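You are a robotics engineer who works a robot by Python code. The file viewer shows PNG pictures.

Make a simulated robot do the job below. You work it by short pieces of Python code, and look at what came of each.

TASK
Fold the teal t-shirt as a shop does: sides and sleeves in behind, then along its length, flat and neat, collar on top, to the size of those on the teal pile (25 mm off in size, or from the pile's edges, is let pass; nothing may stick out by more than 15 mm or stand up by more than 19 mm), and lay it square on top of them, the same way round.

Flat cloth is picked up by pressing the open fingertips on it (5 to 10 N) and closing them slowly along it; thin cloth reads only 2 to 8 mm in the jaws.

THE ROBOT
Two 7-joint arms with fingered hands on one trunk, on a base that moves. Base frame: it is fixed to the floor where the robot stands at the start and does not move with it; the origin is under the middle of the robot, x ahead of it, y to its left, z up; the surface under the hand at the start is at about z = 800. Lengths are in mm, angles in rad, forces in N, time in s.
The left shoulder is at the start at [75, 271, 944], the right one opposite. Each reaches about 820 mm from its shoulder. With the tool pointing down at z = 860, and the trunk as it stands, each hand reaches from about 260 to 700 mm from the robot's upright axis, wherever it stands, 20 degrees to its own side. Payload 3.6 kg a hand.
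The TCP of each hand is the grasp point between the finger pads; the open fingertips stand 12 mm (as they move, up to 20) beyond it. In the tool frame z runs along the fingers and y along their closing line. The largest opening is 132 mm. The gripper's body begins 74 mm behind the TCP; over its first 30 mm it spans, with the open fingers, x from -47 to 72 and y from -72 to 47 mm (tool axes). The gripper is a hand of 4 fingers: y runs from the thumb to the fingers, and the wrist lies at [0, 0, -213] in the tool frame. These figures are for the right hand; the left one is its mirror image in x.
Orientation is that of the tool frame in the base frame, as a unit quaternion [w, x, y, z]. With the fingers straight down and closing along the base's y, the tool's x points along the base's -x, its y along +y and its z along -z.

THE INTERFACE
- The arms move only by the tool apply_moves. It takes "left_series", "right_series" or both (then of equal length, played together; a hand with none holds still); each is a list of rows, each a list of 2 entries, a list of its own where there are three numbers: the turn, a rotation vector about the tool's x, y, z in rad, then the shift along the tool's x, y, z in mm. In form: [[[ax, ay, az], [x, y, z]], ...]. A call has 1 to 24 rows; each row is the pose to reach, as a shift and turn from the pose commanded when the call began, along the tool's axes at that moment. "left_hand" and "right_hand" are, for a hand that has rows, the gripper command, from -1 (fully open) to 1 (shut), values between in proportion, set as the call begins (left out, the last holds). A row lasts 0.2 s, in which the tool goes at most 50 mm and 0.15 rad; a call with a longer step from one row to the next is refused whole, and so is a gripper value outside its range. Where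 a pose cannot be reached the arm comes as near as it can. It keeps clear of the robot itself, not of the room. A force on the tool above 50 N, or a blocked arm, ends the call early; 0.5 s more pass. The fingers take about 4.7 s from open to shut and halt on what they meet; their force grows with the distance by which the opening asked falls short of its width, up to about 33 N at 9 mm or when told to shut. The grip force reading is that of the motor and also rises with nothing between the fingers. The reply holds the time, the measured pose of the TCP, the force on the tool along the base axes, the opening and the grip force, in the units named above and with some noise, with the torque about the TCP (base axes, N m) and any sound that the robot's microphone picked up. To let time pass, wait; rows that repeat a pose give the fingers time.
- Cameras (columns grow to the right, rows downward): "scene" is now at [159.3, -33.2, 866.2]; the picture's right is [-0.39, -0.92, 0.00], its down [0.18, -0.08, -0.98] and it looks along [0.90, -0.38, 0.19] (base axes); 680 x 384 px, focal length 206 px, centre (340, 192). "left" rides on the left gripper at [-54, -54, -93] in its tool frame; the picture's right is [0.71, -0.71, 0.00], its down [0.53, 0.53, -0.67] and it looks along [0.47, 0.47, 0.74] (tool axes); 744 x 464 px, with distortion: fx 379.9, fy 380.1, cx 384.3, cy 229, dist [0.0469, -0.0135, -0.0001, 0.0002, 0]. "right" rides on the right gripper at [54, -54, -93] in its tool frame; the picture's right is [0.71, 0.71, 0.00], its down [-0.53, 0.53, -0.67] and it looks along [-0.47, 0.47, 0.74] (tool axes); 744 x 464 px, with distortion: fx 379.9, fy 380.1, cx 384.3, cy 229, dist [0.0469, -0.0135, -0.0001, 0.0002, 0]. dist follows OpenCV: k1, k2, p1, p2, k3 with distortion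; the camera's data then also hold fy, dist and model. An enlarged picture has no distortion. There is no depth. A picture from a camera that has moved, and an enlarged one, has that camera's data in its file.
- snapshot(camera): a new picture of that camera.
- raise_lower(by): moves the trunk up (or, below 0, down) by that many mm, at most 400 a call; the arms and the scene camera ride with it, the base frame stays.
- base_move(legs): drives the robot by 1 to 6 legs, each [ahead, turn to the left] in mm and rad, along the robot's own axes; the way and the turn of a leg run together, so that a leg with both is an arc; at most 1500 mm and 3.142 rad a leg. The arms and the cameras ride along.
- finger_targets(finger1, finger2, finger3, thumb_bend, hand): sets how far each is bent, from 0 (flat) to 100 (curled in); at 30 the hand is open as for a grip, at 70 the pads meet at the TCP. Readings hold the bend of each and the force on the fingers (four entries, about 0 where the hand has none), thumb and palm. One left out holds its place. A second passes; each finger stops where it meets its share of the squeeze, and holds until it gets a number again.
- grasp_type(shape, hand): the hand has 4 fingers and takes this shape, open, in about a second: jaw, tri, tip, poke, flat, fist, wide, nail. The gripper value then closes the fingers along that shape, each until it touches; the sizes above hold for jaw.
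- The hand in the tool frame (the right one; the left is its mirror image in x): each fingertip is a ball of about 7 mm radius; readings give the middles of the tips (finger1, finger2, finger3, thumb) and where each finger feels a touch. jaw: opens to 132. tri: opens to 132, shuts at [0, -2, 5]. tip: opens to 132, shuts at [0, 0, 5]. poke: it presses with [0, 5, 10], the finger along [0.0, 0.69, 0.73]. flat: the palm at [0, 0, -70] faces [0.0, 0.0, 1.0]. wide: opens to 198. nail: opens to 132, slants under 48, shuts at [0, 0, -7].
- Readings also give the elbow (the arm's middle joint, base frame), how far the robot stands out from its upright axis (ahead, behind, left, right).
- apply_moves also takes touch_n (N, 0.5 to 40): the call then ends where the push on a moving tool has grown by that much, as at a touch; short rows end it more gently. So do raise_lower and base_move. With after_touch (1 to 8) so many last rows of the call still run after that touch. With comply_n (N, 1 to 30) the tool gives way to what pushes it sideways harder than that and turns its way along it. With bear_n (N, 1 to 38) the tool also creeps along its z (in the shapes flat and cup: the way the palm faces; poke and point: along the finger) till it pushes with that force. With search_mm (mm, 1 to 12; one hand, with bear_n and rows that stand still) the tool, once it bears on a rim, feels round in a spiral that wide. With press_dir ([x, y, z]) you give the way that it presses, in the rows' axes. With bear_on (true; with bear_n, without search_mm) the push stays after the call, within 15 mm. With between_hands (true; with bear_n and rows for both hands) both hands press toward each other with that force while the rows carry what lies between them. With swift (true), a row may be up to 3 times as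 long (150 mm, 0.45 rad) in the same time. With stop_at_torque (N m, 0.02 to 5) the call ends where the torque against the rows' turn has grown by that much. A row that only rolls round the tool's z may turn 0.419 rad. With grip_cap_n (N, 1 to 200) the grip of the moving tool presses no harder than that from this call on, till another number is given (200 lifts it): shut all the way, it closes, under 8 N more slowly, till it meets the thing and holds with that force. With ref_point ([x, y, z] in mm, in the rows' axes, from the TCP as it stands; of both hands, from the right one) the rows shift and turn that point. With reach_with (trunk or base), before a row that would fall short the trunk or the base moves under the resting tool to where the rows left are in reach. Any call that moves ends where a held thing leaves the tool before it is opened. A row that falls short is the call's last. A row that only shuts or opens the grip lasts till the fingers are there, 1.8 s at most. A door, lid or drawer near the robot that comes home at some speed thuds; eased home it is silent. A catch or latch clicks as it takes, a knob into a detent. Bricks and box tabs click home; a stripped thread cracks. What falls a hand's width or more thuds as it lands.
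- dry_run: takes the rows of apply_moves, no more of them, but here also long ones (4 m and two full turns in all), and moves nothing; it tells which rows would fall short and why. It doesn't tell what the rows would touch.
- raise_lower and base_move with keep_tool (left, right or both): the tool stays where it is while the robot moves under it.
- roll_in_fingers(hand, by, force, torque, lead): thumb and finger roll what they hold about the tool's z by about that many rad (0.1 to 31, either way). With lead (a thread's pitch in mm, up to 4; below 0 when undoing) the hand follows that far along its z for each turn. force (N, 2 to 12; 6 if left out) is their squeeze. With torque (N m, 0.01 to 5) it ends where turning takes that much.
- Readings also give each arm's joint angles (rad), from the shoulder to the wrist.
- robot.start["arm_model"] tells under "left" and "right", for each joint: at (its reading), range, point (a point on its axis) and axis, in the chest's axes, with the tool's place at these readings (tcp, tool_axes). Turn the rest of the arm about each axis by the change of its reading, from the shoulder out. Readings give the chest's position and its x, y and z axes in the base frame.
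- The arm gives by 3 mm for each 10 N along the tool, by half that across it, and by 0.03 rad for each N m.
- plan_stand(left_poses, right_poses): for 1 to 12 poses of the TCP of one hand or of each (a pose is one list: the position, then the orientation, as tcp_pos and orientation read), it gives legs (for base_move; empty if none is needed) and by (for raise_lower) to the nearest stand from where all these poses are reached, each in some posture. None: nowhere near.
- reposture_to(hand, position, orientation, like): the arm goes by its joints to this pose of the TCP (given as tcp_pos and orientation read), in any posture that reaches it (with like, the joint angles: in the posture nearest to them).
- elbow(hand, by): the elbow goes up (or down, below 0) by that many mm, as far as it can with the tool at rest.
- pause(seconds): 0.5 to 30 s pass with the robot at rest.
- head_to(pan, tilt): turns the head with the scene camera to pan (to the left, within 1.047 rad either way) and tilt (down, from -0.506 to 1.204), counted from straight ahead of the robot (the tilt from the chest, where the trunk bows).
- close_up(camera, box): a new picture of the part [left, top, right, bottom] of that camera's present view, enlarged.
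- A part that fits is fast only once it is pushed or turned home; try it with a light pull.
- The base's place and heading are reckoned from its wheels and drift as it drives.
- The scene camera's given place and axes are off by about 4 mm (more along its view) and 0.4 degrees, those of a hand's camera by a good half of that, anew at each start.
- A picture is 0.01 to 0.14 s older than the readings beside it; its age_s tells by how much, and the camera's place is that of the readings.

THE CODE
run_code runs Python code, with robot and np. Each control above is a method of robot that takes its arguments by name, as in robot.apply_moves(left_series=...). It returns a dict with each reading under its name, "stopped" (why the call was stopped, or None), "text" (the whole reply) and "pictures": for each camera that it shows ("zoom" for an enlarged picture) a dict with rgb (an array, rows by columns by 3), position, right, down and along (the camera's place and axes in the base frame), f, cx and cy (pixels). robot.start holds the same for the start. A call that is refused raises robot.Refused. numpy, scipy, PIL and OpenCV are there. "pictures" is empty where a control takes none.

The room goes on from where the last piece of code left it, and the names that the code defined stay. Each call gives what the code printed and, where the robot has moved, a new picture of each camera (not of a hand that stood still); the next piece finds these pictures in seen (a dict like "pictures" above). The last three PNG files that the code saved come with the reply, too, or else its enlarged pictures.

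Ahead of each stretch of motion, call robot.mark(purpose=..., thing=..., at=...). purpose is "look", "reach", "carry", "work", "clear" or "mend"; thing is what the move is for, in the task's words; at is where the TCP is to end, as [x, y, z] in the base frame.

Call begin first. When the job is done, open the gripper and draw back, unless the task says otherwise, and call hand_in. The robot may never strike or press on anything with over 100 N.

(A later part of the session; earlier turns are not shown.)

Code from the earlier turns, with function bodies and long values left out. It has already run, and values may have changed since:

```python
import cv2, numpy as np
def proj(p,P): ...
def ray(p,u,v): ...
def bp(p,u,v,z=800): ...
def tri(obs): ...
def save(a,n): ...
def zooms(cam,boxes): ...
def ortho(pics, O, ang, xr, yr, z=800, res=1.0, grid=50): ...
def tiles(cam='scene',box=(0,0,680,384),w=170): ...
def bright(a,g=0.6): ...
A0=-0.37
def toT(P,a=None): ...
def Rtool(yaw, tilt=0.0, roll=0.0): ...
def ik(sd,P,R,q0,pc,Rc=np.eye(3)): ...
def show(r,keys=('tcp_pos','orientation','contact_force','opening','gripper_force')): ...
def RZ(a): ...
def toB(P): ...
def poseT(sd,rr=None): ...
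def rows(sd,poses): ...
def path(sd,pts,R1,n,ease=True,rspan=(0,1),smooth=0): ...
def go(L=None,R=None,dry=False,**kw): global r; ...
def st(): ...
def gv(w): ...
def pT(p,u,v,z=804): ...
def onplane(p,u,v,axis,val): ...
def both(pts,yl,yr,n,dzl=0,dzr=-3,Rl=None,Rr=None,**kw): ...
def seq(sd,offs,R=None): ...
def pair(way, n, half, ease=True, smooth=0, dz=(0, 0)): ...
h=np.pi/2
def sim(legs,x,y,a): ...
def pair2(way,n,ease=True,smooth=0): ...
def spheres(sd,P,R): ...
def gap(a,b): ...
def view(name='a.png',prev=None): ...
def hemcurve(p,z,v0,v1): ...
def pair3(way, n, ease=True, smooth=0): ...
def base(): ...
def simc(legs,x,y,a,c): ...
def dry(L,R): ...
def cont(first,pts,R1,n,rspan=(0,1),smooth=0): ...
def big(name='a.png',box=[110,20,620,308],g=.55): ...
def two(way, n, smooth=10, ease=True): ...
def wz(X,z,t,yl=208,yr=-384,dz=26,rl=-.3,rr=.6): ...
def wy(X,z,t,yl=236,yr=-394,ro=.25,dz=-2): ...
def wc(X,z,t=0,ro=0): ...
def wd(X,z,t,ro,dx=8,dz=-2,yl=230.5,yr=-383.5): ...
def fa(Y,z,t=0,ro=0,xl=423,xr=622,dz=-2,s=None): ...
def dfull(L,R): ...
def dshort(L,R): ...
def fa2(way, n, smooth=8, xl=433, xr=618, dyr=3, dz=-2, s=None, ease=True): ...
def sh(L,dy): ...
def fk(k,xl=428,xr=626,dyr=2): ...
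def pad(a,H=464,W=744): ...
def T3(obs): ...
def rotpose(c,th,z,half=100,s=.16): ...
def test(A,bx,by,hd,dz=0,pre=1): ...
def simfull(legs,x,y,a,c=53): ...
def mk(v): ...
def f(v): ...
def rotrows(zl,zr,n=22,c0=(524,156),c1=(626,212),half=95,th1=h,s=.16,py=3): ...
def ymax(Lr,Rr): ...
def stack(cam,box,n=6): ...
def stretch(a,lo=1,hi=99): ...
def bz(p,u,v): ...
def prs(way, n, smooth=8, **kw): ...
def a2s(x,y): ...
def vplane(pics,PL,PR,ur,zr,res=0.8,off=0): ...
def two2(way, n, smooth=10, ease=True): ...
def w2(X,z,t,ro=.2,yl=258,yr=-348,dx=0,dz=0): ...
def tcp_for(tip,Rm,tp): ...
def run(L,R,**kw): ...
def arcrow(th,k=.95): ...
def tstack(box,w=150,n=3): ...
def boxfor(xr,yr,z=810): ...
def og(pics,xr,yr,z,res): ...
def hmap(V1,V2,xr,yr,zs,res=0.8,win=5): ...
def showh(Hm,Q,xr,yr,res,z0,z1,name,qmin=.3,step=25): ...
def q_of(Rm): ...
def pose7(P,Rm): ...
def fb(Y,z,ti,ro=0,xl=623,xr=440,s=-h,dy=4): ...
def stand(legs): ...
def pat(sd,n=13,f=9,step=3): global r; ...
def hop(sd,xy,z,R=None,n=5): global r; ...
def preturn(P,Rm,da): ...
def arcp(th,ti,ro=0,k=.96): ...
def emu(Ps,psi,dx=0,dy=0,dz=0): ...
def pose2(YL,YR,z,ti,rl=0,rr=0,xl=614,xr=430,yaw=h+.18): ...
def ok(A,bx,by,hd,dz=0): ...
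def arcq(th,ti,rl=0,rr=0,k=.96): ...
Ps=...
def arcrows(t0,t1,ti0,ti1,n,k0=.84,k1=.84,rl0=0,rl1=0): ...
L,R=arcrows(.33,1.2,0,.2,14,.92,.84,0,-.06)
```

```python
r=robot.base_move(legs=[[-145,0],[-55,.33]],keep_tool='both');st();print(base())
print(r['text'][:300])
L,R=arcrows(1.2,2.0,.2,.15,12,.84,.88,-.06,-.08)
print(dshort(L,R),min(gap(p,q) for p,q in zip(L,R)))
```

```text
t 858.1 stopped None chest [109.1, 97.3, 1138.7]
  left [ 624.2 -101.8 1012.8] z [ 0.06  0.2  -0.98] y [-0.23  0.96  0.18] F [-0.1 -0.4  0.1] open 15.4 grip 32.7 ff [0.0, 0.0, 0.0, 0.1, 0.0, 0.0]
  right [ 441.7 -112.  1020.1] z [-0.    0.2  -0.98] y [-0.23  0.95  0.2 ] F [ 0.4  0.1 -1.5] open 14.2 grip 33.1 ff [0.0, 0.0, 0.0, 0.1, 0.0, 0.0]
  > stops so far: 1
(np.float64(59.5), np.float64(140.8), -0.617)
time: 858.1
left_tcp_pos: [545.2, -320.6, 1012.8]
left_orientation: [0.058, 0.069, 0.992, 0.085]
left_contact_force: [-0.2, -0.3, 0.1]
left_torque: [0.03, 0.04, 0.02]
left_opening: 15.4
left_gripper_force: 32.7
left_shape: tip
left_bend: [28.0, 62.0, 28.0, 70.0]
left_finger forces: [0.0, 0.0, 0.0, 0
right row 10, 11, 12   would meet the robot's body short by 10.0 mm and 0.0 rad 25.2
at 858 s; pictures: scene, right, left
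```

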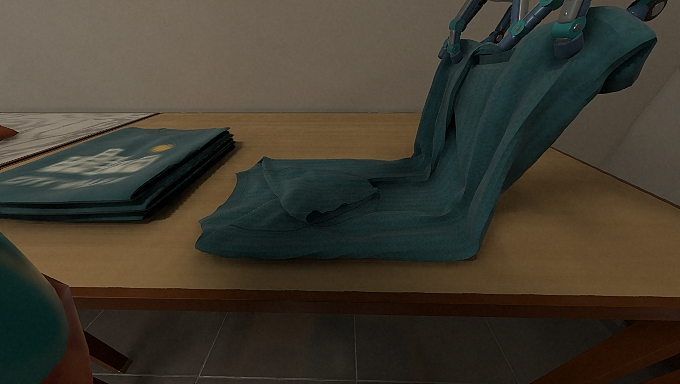

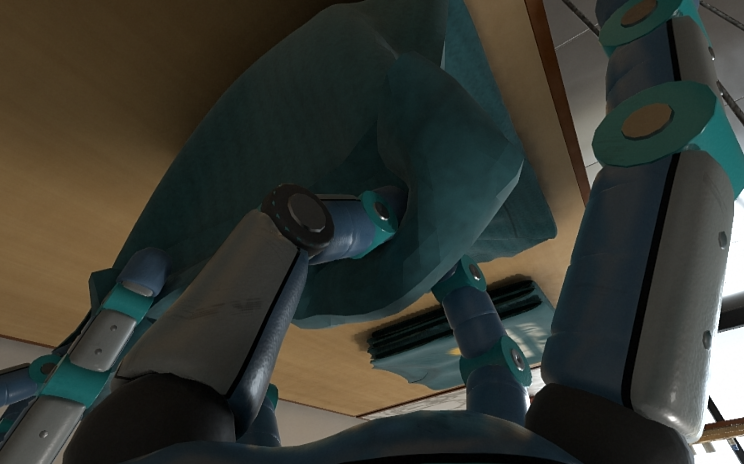

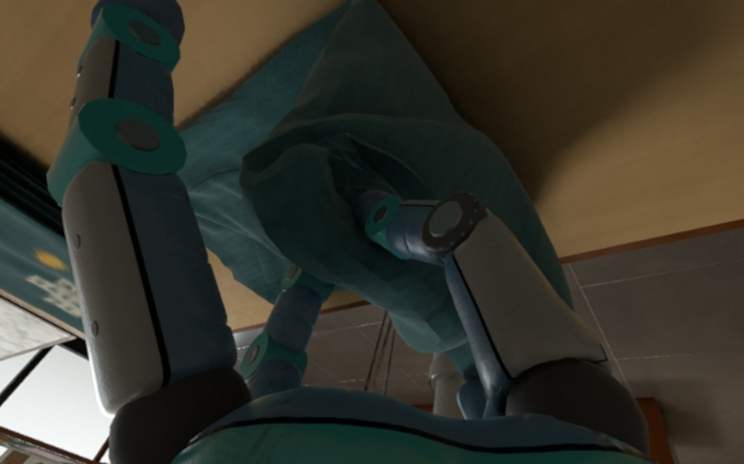

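```python
bx=boxfor((365,700),(-120,420));print(bx);V1=tstack(bx,w=130,n=3)
img,raw=ortho(V1,(0,0),A0,(340,820),(-150,480),z=810,res=0.6,grid=50);save(img,'a.png')
b=base()
for th,ti,rl in [(1.85,.15,-.1),(1.9,.2,-.1),(2.0,.25,-.1),(2.0,.3,-.12),(2.1,.35,-.1)]:
    a=arcq(th,ti,rl,0,.88)
    tr=simfull([[25,.32],[25,.35]],*b)
    print(th,ti,a[0][0].round(),gap(*a),ok([a],*b),[ok([a],*p) for p in tr[19::20]],tr[-1].round(2))
```

```text
(85, 141, 524, 276)
1.85 0.15 [ 619.   60. 1031.] 27.9 . ['.', '.', '.', '.', '.'] [9.683e+01 9.332e+01 5.000e-02]
1.9 0.2 [ 618.   72. 1027.] 28.2 . ['.', '.', '.', '.', '.'] [9.683e+01 9.332e+01 5.000e-02]
2.0 0.25 [ 618.   94. 1019.] 28.5 R ['.', '.', '.', '.', '.'] [9.683e+01 9.332e+01 5.000e-02]
2.0 0.3 [ 618.   94. 1019.] 28.4 . ['.', '.', '.', '.', '.'] [9.683e+01 9.332e+01 5.000e-02]
2.1 0.35 [ 617.  115. 1008.] 29.0 . ['.', '.', '.', '.', '.'] [9.683e+01 9.332e+01 5.000e-02]
at 859 s; pictures: scene, a.png
```

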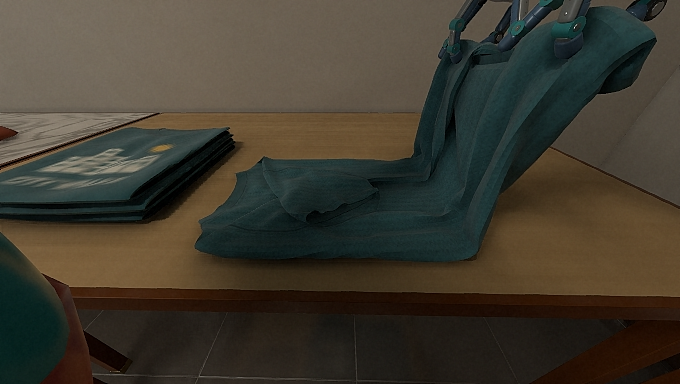

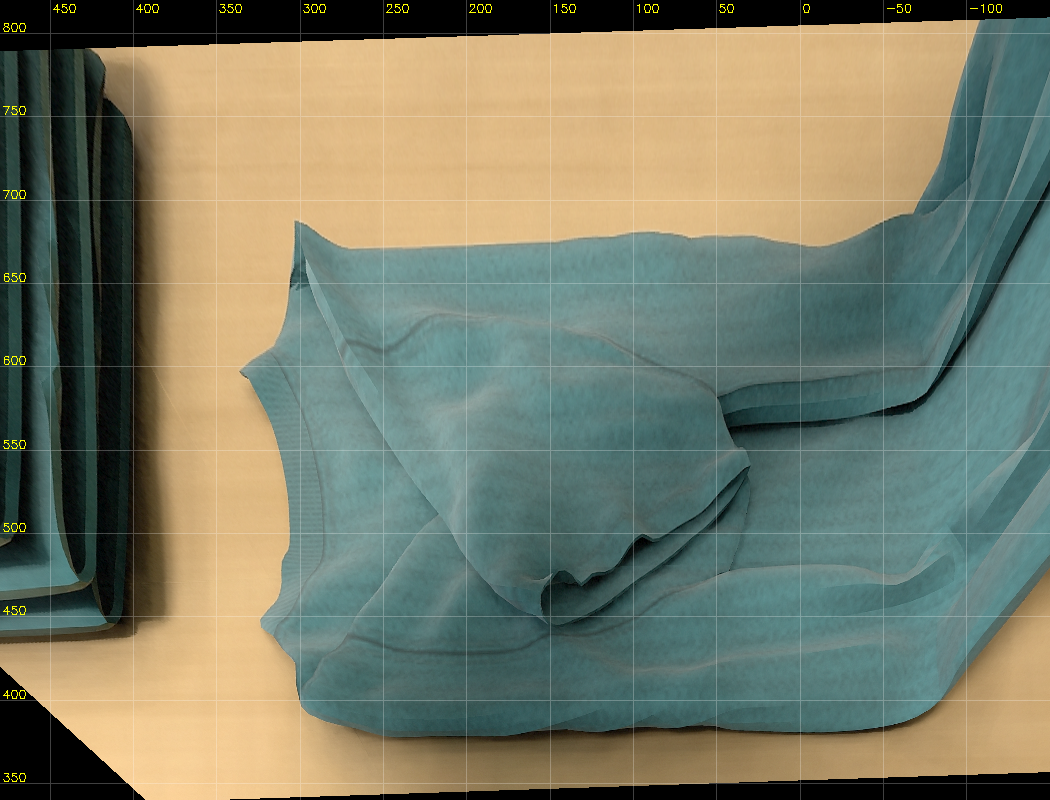

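```python
def arcp(th,ti,ro=0,k=.96):
    u=(1-np.cos(th))/2
    yl=-14-(262-30*u)*np.cos(th);yr_=-18-(276-30*u)*np.cos(th)
    z=max(812+k*256*np.sin(th),848)
    yaw=h+.26-.1*u
    return (np.array([628-19*u,yl,z-3*np.sin(th)]),Rtool(yaw)),(np.array([445-19*u,yr_,z+4*np.sin(th)]),Rtool(yaw))
L,R=arcrows(1.2,2.0,.2,.28,12,.84,.88,-.06,-.1)
print(L[-1][0],R[-1][0],min(gap(p,q) for p,q in zip(L,R)))
run(L,R)
b=base()
END=[arcq(2.3,.15,-.05,0,.9),arcq(2.7,0,0,0,.95),pose2(218,228,848,0,xl=609,xr=426),pose2(330,338,840,.25,xl=609,xr=426)]
for legs in ([[0,.78],[40,0]],[[0,.72],[30,0]],[[0,.8],[20,0]],[[15,.8]],[[-20,.3],[0,.45],[45,0]]):
    tr=simfull(legs,*b);print(legs,tr[-1].round(2),[ok([(L[-1],R[-1])],*p) for p in tr[24::25]],test(END,*tr[-1])[:150])
```

```text
[ 614.54660505   86.19059578 1014.11863203] [ 431.54660505   88.0166515  1020.48371402] 25.2
t 861.9 stopped None chest [109.3, 97.4, 1138.6]
  left [ 614.7   86.  1013.6] z [ 0.09  0.27 -0.96] y [-0.19  0.95  0.25] F [ 0.2 -0.2 -0.3] open 15.3 grip 32.5 ff [0.0, 0.1, 0.1, 0.0, 0.0, 0.0]
  right [ 431.9   87.6 1020.4] z [-0.    0.28 -0.96] y [-0.18  0.94  0.27] F [ 0.2 -0.3 -1.8] open 14.1 grip 33.7 ff [0.1, 0.1, 0.1, 0.0, 0.1, 0.1]
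  > left joints allow a turn about the tool's z of: [3.142, -2.793]
  > right joints allow a turn about the tool's z of: [3.665, -2.094]
  > stops so far: 1
[[0, 0.78], [40, 0]] [ 89.83 107.96   0.16] ['.', 'L', 'L', 'L'] every row is in reach
[[0, 0.72], [30, 0]] [7.9780e+01 1.0773e+02 1.0000e-01] ['.', 'L', 'L', 'L'] right row 4   would meet the robot's body short by 11.0 mm and 0.017 rad
[[0, 0.8], [20, 0]] [ 70.21 104.11   0.18] ['.', 'L', 'L', 'L'] left row 1   would meet the robot's body short by 14.0 mm and 0.035 rad
[[15, 0.8]] [64.79 97.33  0.18] ['.', 'L'] left row 1   would meet the robot's body short by 12.0 mm and 0.035 rad
[[-20, 0.3], [0, 0.45], [45, 0]] [ 76.96 118.01   0.13] ['.', '.', 'L', 'L', 'L', 'L'] every row is in reach
at 863 s; pictures: scene, right, left
```

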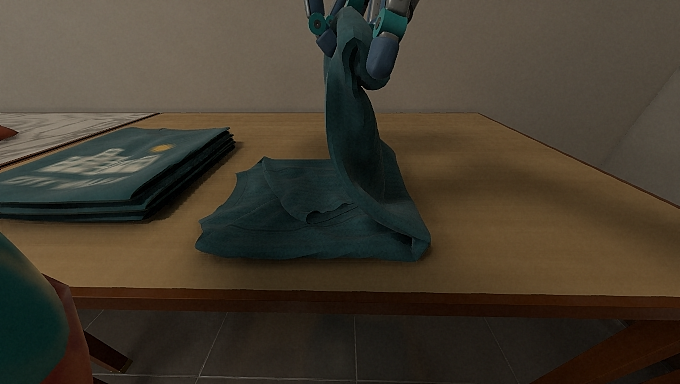

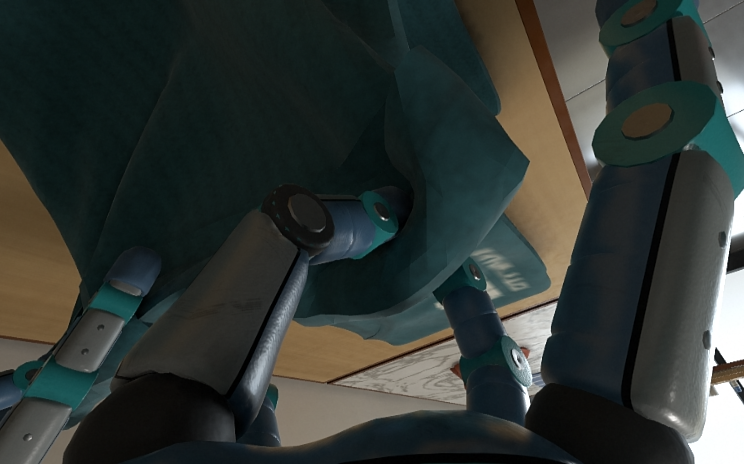

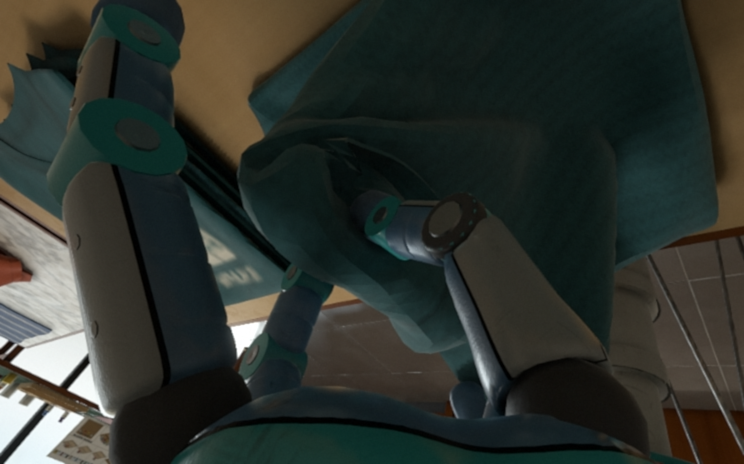

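```python
cur=(poseT('left'),poseT('right'))
for legs in ([[0,.35],[60,.45]],[[0,.45],[55,.35]],[[0,.5],[55,.28]],[[0,.45],[45,.1],[15,.25]],[[0,.5],[50,0],[0,.3]],[[0,.5],[70,.3]]):
    tr=simfull(legs,*b);print(legs,tr[-1].round(2).tolist(),[ok([cur],*p) for p in tr[24::25]],test(END,*tr[-1])[:150])
```

```text
[[0, 0.35], [60, 0.45]] [109.97, 97.89, 0.18] ['.', '.', '.', 'L'] every row is in reach
[[0, 0.45], [55, 0.35]] [105.25, 100.84, 0.18] ['.', '.', 'L', 'L'] every row is in reach
[[0, 0.5], [55, 0.28]] [105.16, 102.7, 0.16] ['.', '.', 'L', 'L'] every row is in reach
[[0, 0.45], [45, 0.1], [15, 0.25]] [110.13, 96.0, 0.18] ['.', '.', '.', '.', 'L', 'L'] every row is in reach
[[0, 0.5], [50, 0], [0, 0.3]] [100.18, 94.57, 0.18] ['.', '.', '.', '.', '.', 'L'] every row is in reach
[[0, 0.5], [70, 0.3]] [120.24, 102.67, 0.18] ['.', '.', 'L', 'L'] every row is in reach
at 863 s; pictures: scene
```

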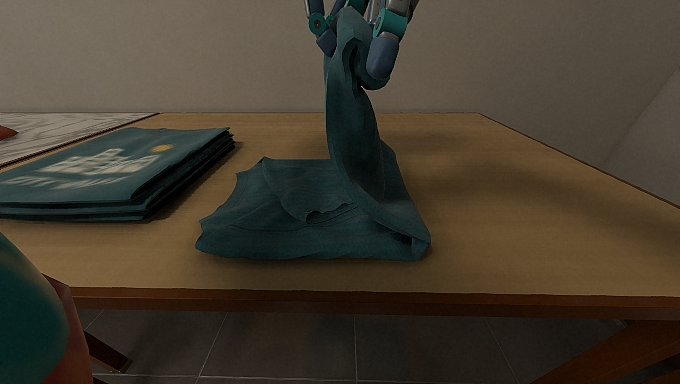

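```python
END=[arcq(2.3,.2,-.05,0,.9),arcq(2.7,.1,0,0,.95),pose2(218,228,848,0.05,xl=609,xr=426),pose2(325,333,840,.38,xl=609,xr=426)]
for legs in ([[0,.4],[45,.27]],[[0,.4],[40,.3]],[[0,.45],[30,.22]],[[0,.62]],[[0,.45],[30,.17]]):
    tr=simfull(legs,*b);print(legs,tr[-1].round(2).tolist(),[ok([cur],*p) for p in tr[24::25]],test(END,*tr[-1])[:150])
```

```text
[[0, 0.4], [45, 0.27]] [94.44, 103.58, 0.05] ['.', '.', '.', 'L'] every row is in reach
[[0, 0.4], [40, 0.3]] [89.6, 103.01, 0.08] ['.', '.', '.', 'L'] every row is in reach
[[0, 0.45], [30, 0.22]] [79.62, 105.58, 0.05] ['.', '.', '.', 'L'] every row is in reach
[[0, 0.62]] [49.67, 110.0, 0.0] ['.', 'L'] right row 4   would meet the robot's body short by 28.0 mm and 0.087 rad
[[0, 0.45], [30, 0.17]] [79.52, 107.48, 0.0] ['.', '.', '.', '.'] right row 4   would meet the robot's body short by 24.0 mm and 0.07 rad
at 863 s; pictures: scene
```

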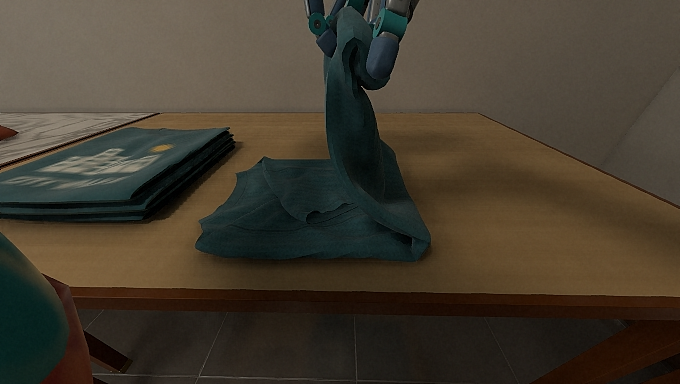

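```python
r=robot.base_move(legs=[[0,.4],[45,.28]],keep_tool='both');st();print(base())
r2=robot.head_to(pan=0.0,tilt=0.6)
END=[arcq(2.3,.2,-.05,0,.9),arcq(2.7,.1,0,0,.95),pose2(218,228,848,0.05,xl=609,xr=426),pose2(325,333,840,.38,xl=609,xr=426)]
print(test(END,*base()))
```

```text
t 868.9 stopped None chest [119.9, 59.1, 1138.4]
  left [ 617.3   87.4 1013.6] z [ 0.1   0.27 -0.96] y [-0.19  0.95  0.25] F [ 0.5 -0.1  0.4] open 15.2 grip 32.8 ff [0.0, 0.0, 0.0, 0.0, 0.0, 0.0]
  right [ 433.9   88.4 1019.5] z [-0.    0.27 -0.96] y [-0.18  0.95  0.27] F [ 0.5  0.2 -2.1] open 14.1 grip 33.0 ff [0.0, 0.0, 0.0, 0.0, 0.1, 0.0]
  > stops so far: 1
  > cut short: leg 2
(np.float64(84.4), np.float64(100.2), -0.075)
right row 4   would meet the robot's body short by 105.0 mm and 0.332 rad
at 871 s; pictures: scene, left
```

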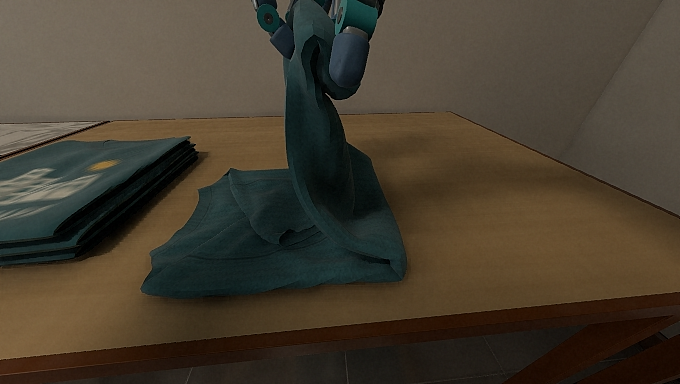

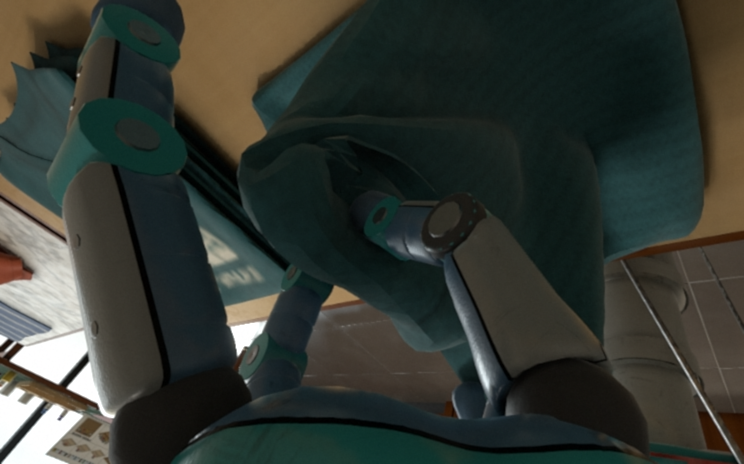

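```python
L,R=arcrows(2.0,2.62,.28,.08,10,.88,.9,-.1,0)
print(L[-1][0],R[-1][0],min(gap(p,q) for p,q in zip(L,R)))
run(L,R)
b=base();cur=(poseT('left'),poseT('right'))
END=[pose2(218,228,848,0.0,xl=609,xr=426),pose2(330,338,840,.2,xl=609,xr=426)]
for legs in ([[0,.2]],[[0,.25]],[[15,.25]],[[25,.3]]):
    tr=simfull(legs,*b);print(legs,tr[-1].round(2).tolist(),[ok([cur],*p) for p in tr[24::25]],test(END,*tr[-1])[:150])
```

```text
[610.26324615 188.87957016 925.30469748] [427.26324615 197.01794426 928.79252898] 28.1
t 873.2 stopped None chest [119.8, 58.8, 1138.4]
  left [610.3 189.1 925. ] z [ 0.    0.08 -1.  ] y [-0.16  0.98  0.08] F [-0.2 -0.1  0.4] open 15.0 grip 32.6 ff [0.0, 0.0, 0.1, 0.0, 0.0, 0.0]
  right [427.5 196.8 928.9] z [-0.    0.08 -1.  ] y [-0.17  0.98  0.08] F [ 0.4  0.4 -0.9] open 13.9 grip 33.2 ff [0.1, 0.0, 0.0, 0.0, 0.0, 0.1]
  > left joints allow a turn about the tool's z of: [2.618, -3.316]
  > right joints allow a turn about the tool's z of: [3.142, -2.793]
  > stops so far: 1
[[0, 0.2]] [84.59, 89.52, 0.13] ['.', '.'] right row 2   would meet the robot's body short by 38.0 mm and 0.07 rad
[[0, 0.25]] [84.99, 86.9, 0.18] ['.', '.'] right row 2   would meet the robot's body short by 17.0 mm and 0.035 rad
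[[15, 0.25]] [99.93, 87.68, 0.18] ['.', '.'] right row 2   would meet the robot's body short by 15.0 mm and 0.035 rad
[[25, 0.3]] [110.35, 86.22, 0.23] ['.', '.'] every row is in reach
at 874 s; pictures: scene, right, left
```

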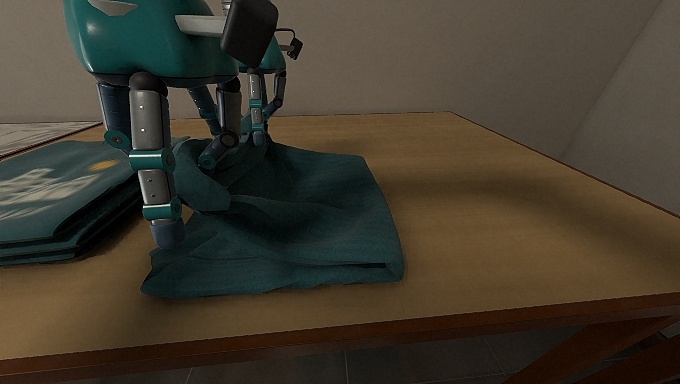

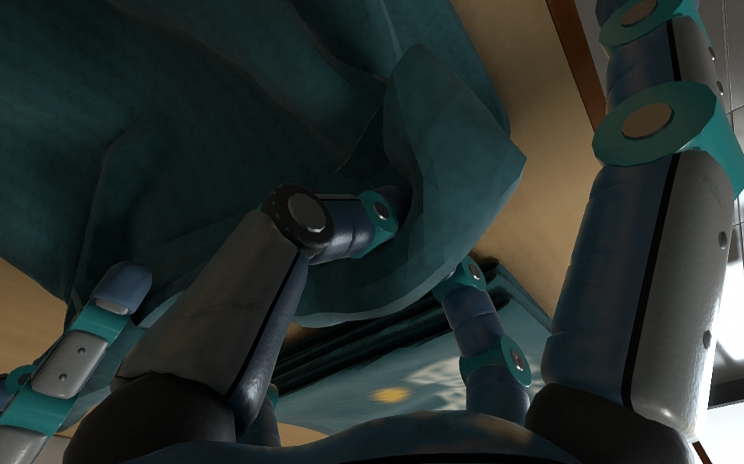

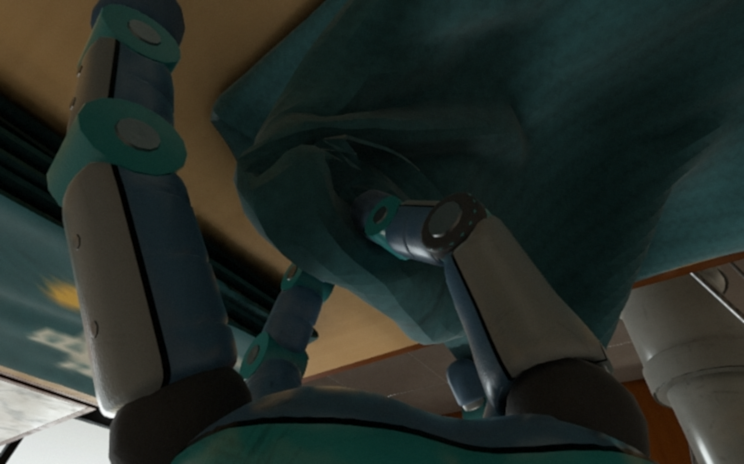

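```python
r=robot.base_move(legs=[[25,.31]],keep_tool='both');st();print(base())
bx=boxfor((360,700),(-80,400));print(bx);V1=tstack(bx,w=130,n=3)
img,raw=ortho(V1,(0,0),A0,(330,720),(-120,440),z=812,res=0.6,grid=50);save(img,'a.png')
z1=big('b.png',[150,60,560,320],.55)
print(test(END,*base()))
```

```text
t 880.3 stopped None chest [137.8, 36.4, 1138.2]
  left [606.5 188.8 925.5] z [-0.    0.08 -1.  ] y [-0.16  0.98  0.08] F [ 0.1 -0.6 -0.1] open 15.0 grip 33.4 ff [0.0, 0.0, 0.1, 0.1, 0.1, 0.0]
  right [423.4 196.8 928.7] z [ 0.    0.08 -1.  ] y [-0.17  0.98  0.08] F [ 0.3  0.4 -1.1] open 13.9 grip 33.3 ff [0.0, 0.0, 0.0, 0.1, 0.0, 0.0]
  > stops so far: 1
(np.float64(106.0), np.float64(80.5), 0.232)
(133, 143, 619, 384)
every row is in reach
at 883 s; pictures: scene, right, left, a.png, b.png
```

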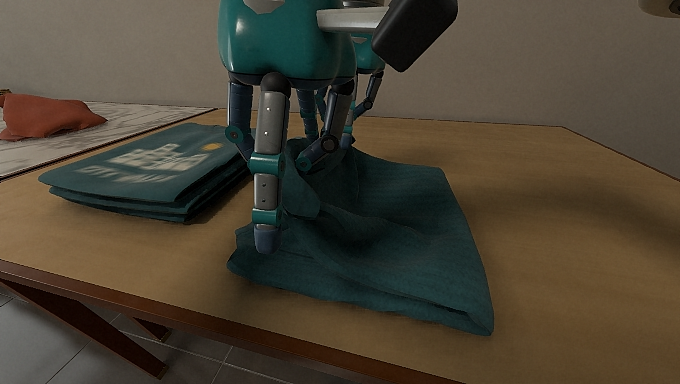

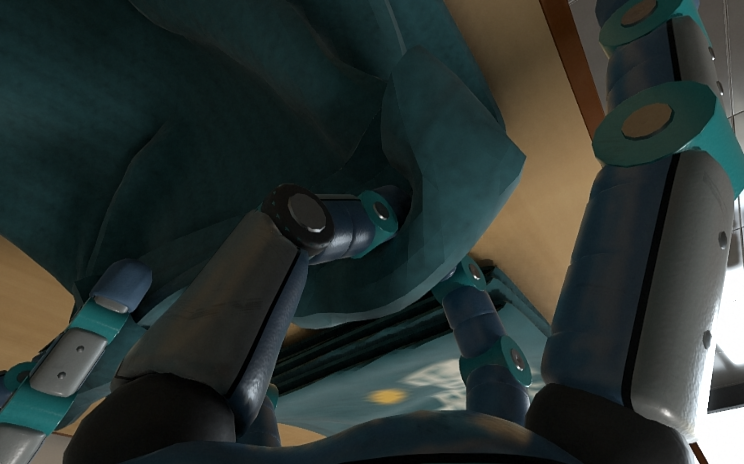

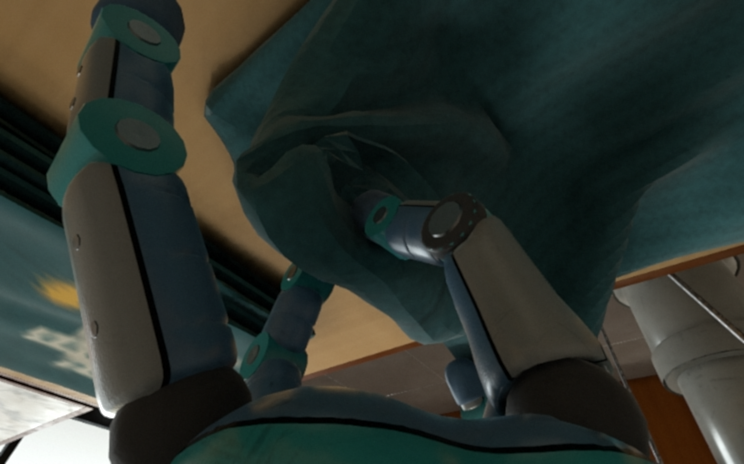

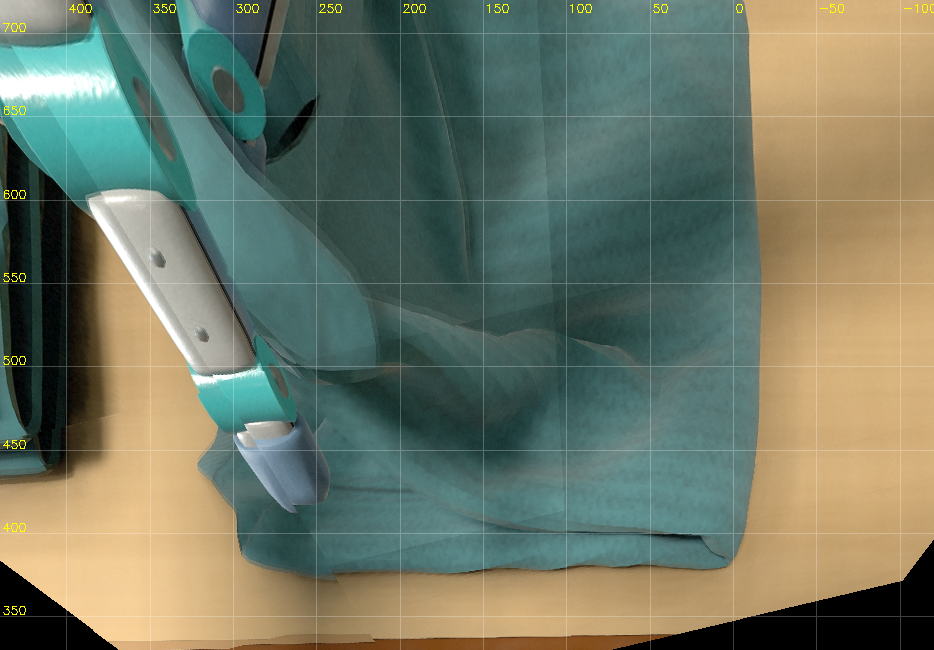

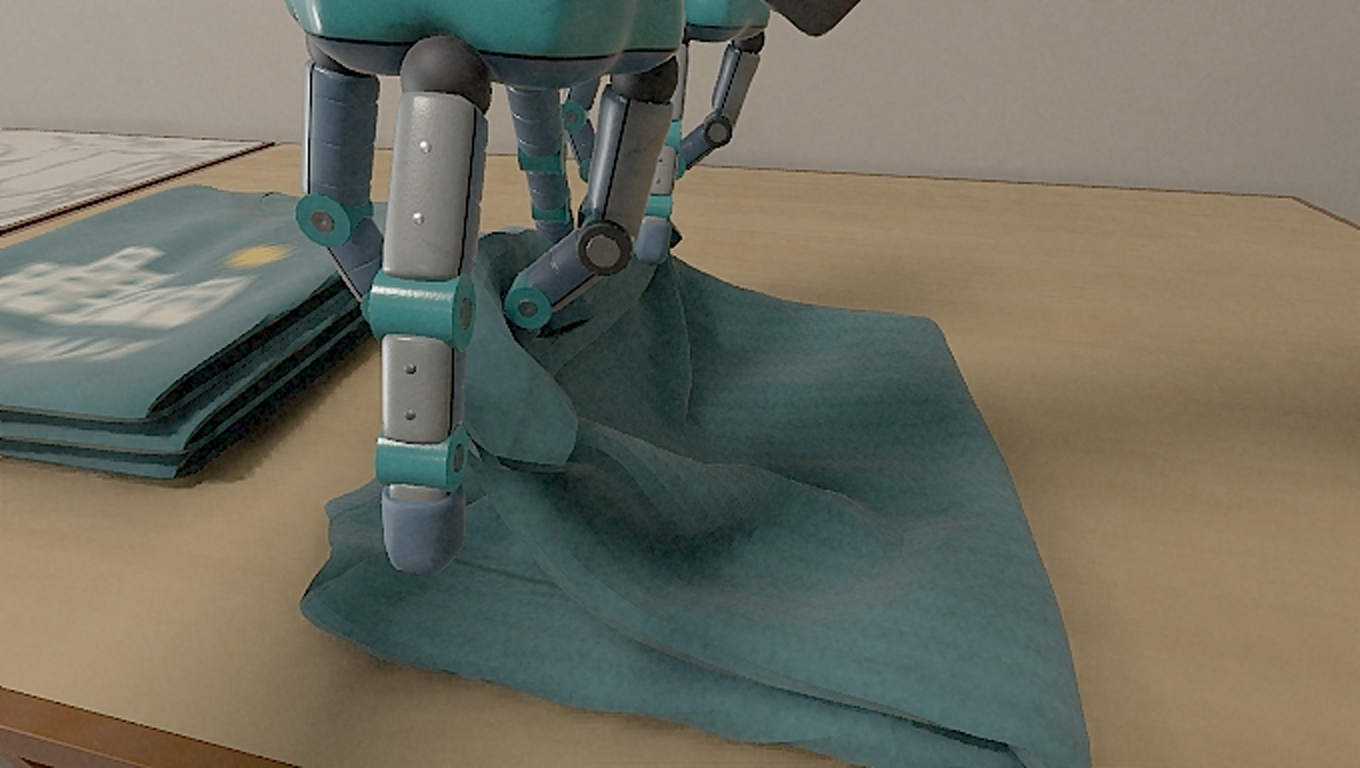

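```python
a=pose2(219,228,850,0.0,xl=606,xr=422,yaw=h+.17)
L=path('left',[[606,208,885],a[0][0]],a[0][1],8,smooth=12);R=path('right',[[422,217,887],a[1][0]],a[1][1],8,smooth=12)
run(L,R)
z1=big('b.png',[170,90,520,320],.55)
```

```text
t 885.0 stopped None chest [137.5, 36.6, 1138.3]
  left [606.5 218.7 850.1] z [ 0. -0. -1.] y [-0.17  0.99 -0.  ] F [ 0.2 -0.7  0.2] open 14.8 grip 33.3 ff [0.1, 0.0, 0.1, 0.1, 0.1, 0.0]
  right [422.3 228.6 849.7] z [ 0.    0.01 -1.  ] y [-0.17  0.99  0.01] F [ 0.2  0.5 -0.4] open 13.8 grip 32.8 ff [0.0, 0.1, 0.0, 0.0, 0.1, 0.0]
  > left joints allow a turn about the tool's z of: [2.443, -3.491]
  > right joints allow a turn about the tool's z of: [2.967, -3.142]
  > stops so far: 1
at 885 s; pictures: scene, right, left, b.png
```

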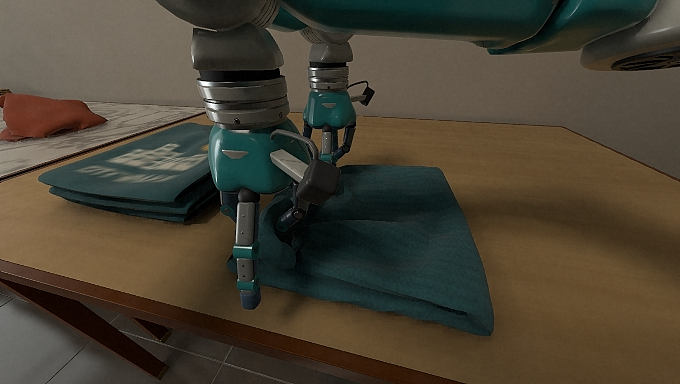

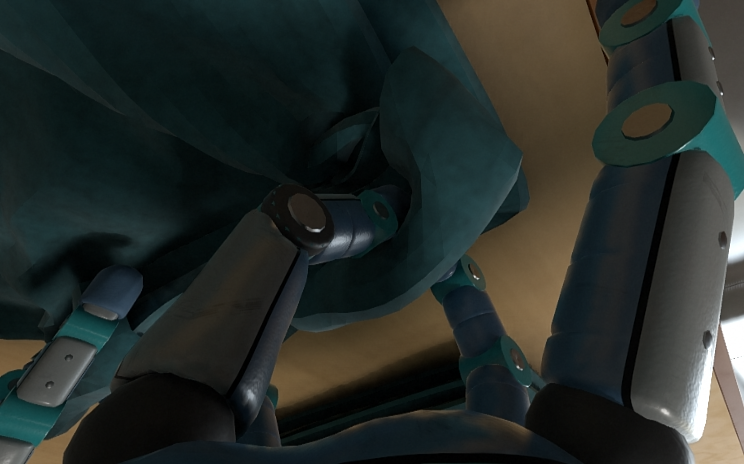

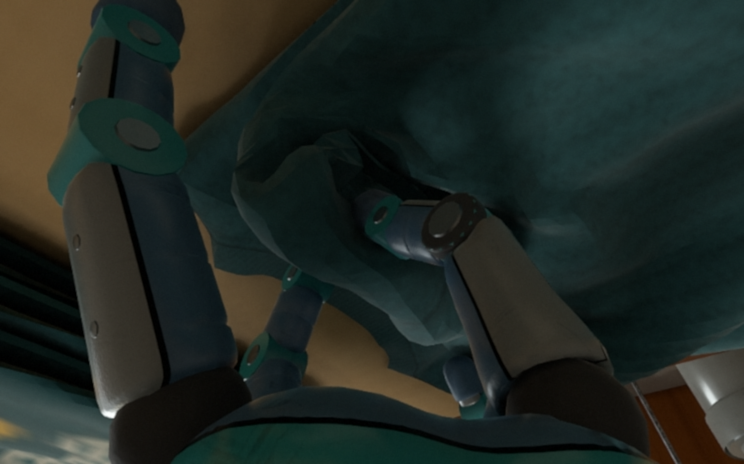

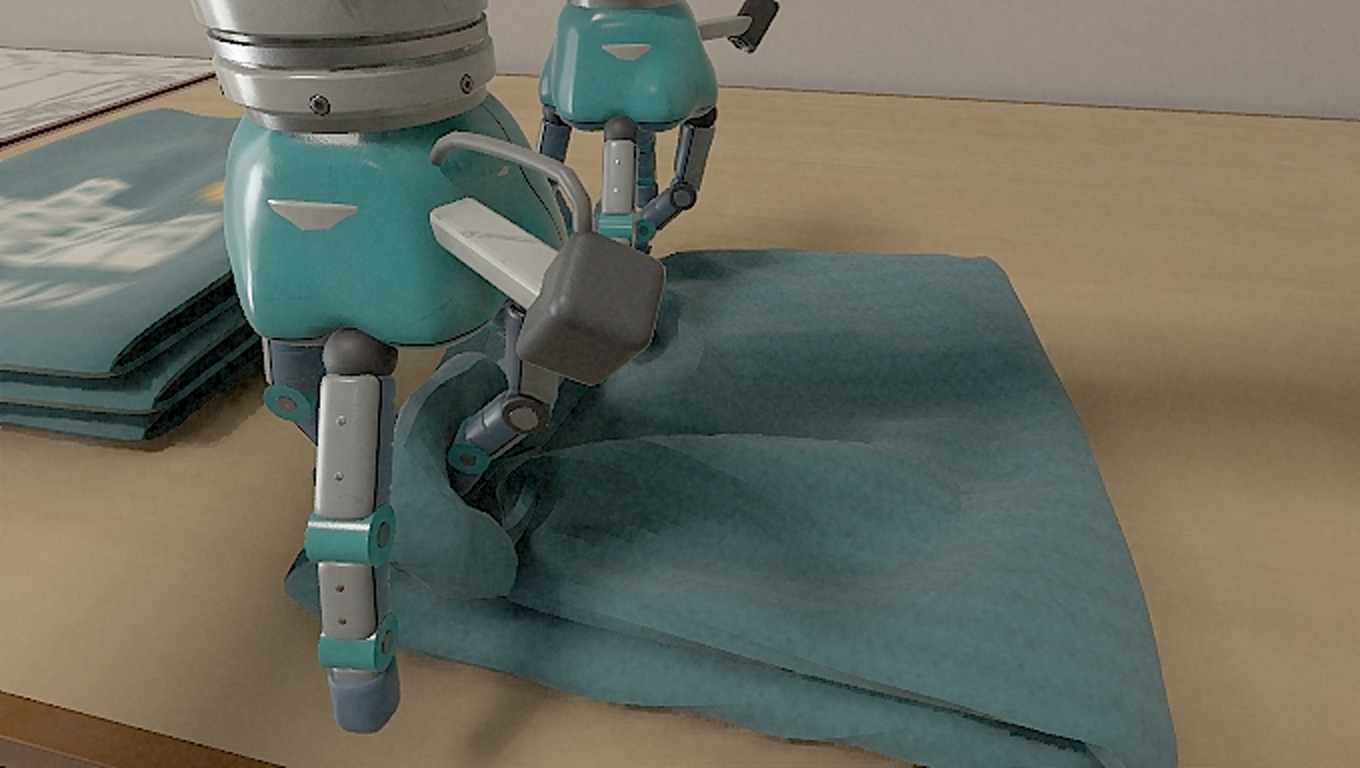

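```python
robot.mark(purpose='clear',thing='teal t-shirt (let go of the hem and wipe it flat)',at=toB([514,330,900]).round().tolist())
dy=[2,4,6,9,13,19,28,40,54,68,82,95,105,111]
zz=np.interp(dy,[0,20,60,111],[850,848,840,835]);tt=np.interp(dy,[0,20,111],[0,0.02,.22])
A=[pose2(219+d,228+d*.97,z,t,xl=606,xr=422,yaw=h+.17) for d,z,t in zip(dy,zz,tt)]
L=[a[0] for a in A];R=[a[1] for a in A]
e=pose2(300,300,960,.15,xl=625,xr=420,yaw=h+.17)
L=cont(L,[[608,332,880],e[0][0]],e[0][1],8,smooth=10);R=cont(R,[[422,337,880],e[1][0]],e[1][1],8,smooth=10)
print(min(gap(p,q) for p,q in zip(L,R)))
run(L,R,left_hand=gv(46),right_hand=gv(46))
z1=big('b.png',[170,90,520,320],.55)
```

```text
26.9
t 890.1 stopped None chest [137.5, 36.3, 1139.1]
  left [624.3 299.5 960.1] z [ 0.    0.16 -0.99] y [-0.17  0.97  0.15] F [ 0.5 -0.4  0.5] open 44.0 grip 0.0 ff [0.1, 0.0, 0.0, 0.1, 0.1, 0.0]
  right [419.6 299.8 959.7] z [-0.    0.14 -0.99] y [-0.17  0.98  0.14] F [-0.1  0.3 -1.2] open 46.1 grip 0.0 ff [0.1, 0.1, 0.0, 0.0, 0.1, 0.0]
  > left joints allow a turn about the tool's z of: [2.269, -3.665]
  > right joints allow a turn about the tool's z of: [2.967, -3.142]
  > stops so far: 1
at 890 s; pictures: scene, right, left, b.png
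```

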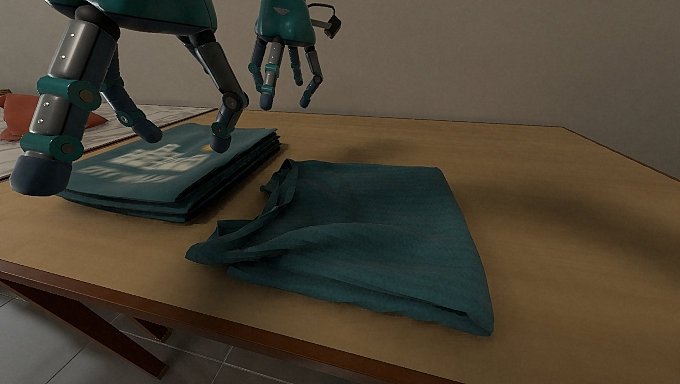

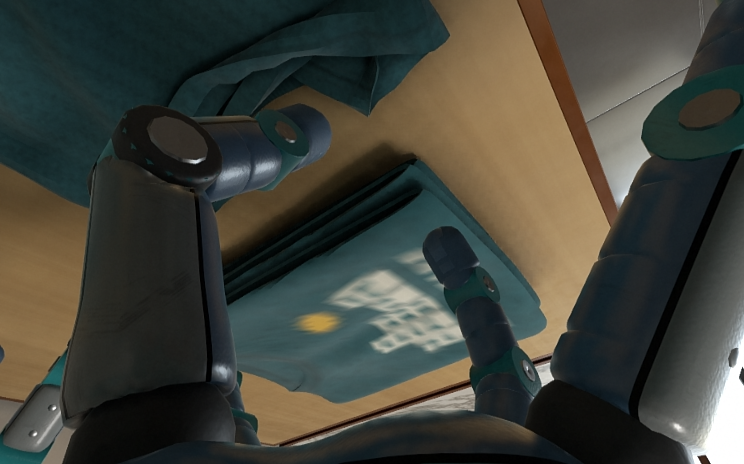

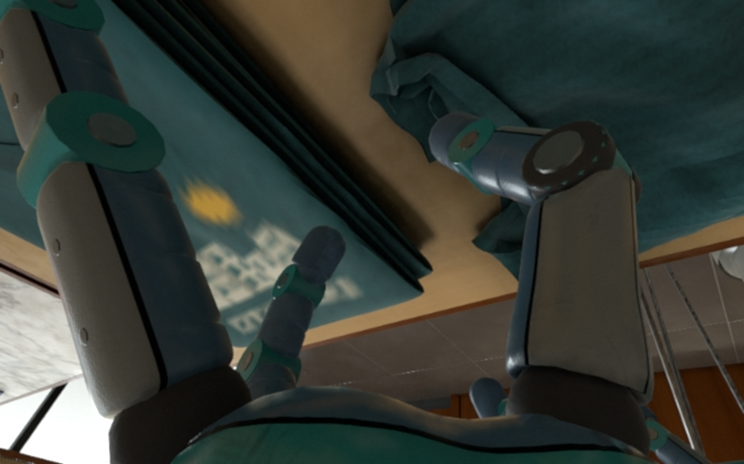

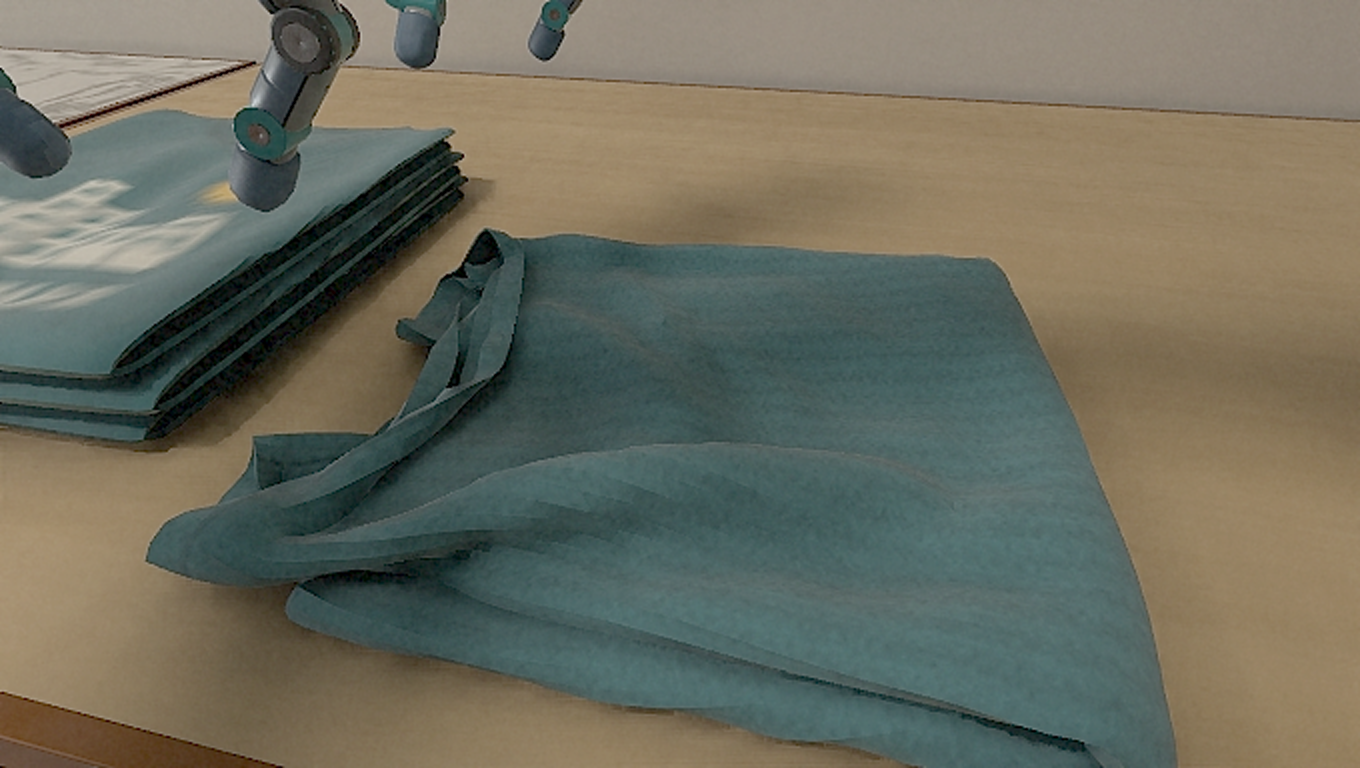

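```python
bx=boxfor((350,700),(-40,380));print(bx);V1=tstack(bx,w=130,n=3)
img,raw=ortho(V1,(0,0),A0,(330,720),(-60,420),z=822,res=0.55,grid=50)
i2=ortho([seen['left']],(0,0),A0,(330,720),(150,420),z=822,res=.55,grid=50)[0];i3=ortho([seen['right']],(0,0),A0,(330,720),(150,420),z=822,res=.55,grid=50)[0]
save(np.hstack([img,bright(i2,.75),bright(i3,.75)]),'a.png')
a=stack('left',[340,0,640,290],4);b=stack('right',[130,0,470,200],4)
A_=bright(np.clip(a['f32']*2,0,255),.6);B_=bright(np.clip(b['f32']*2,0,255),.6);hh=min(len(A_),len(B_))
save(np.hstack([A_[:hh],B_[:hh]]),'b.png')
c=stack('scene',[175,145,375,295],6);save(cv2.resize(bright(np.clip(c['f32']*2,0,255),.6),None,fx=1.8,fy=1.8),'c.png')
```

```text
(138, 144, 565, 384)
at 890 s; pictures: a.png, b.png, c.png
```

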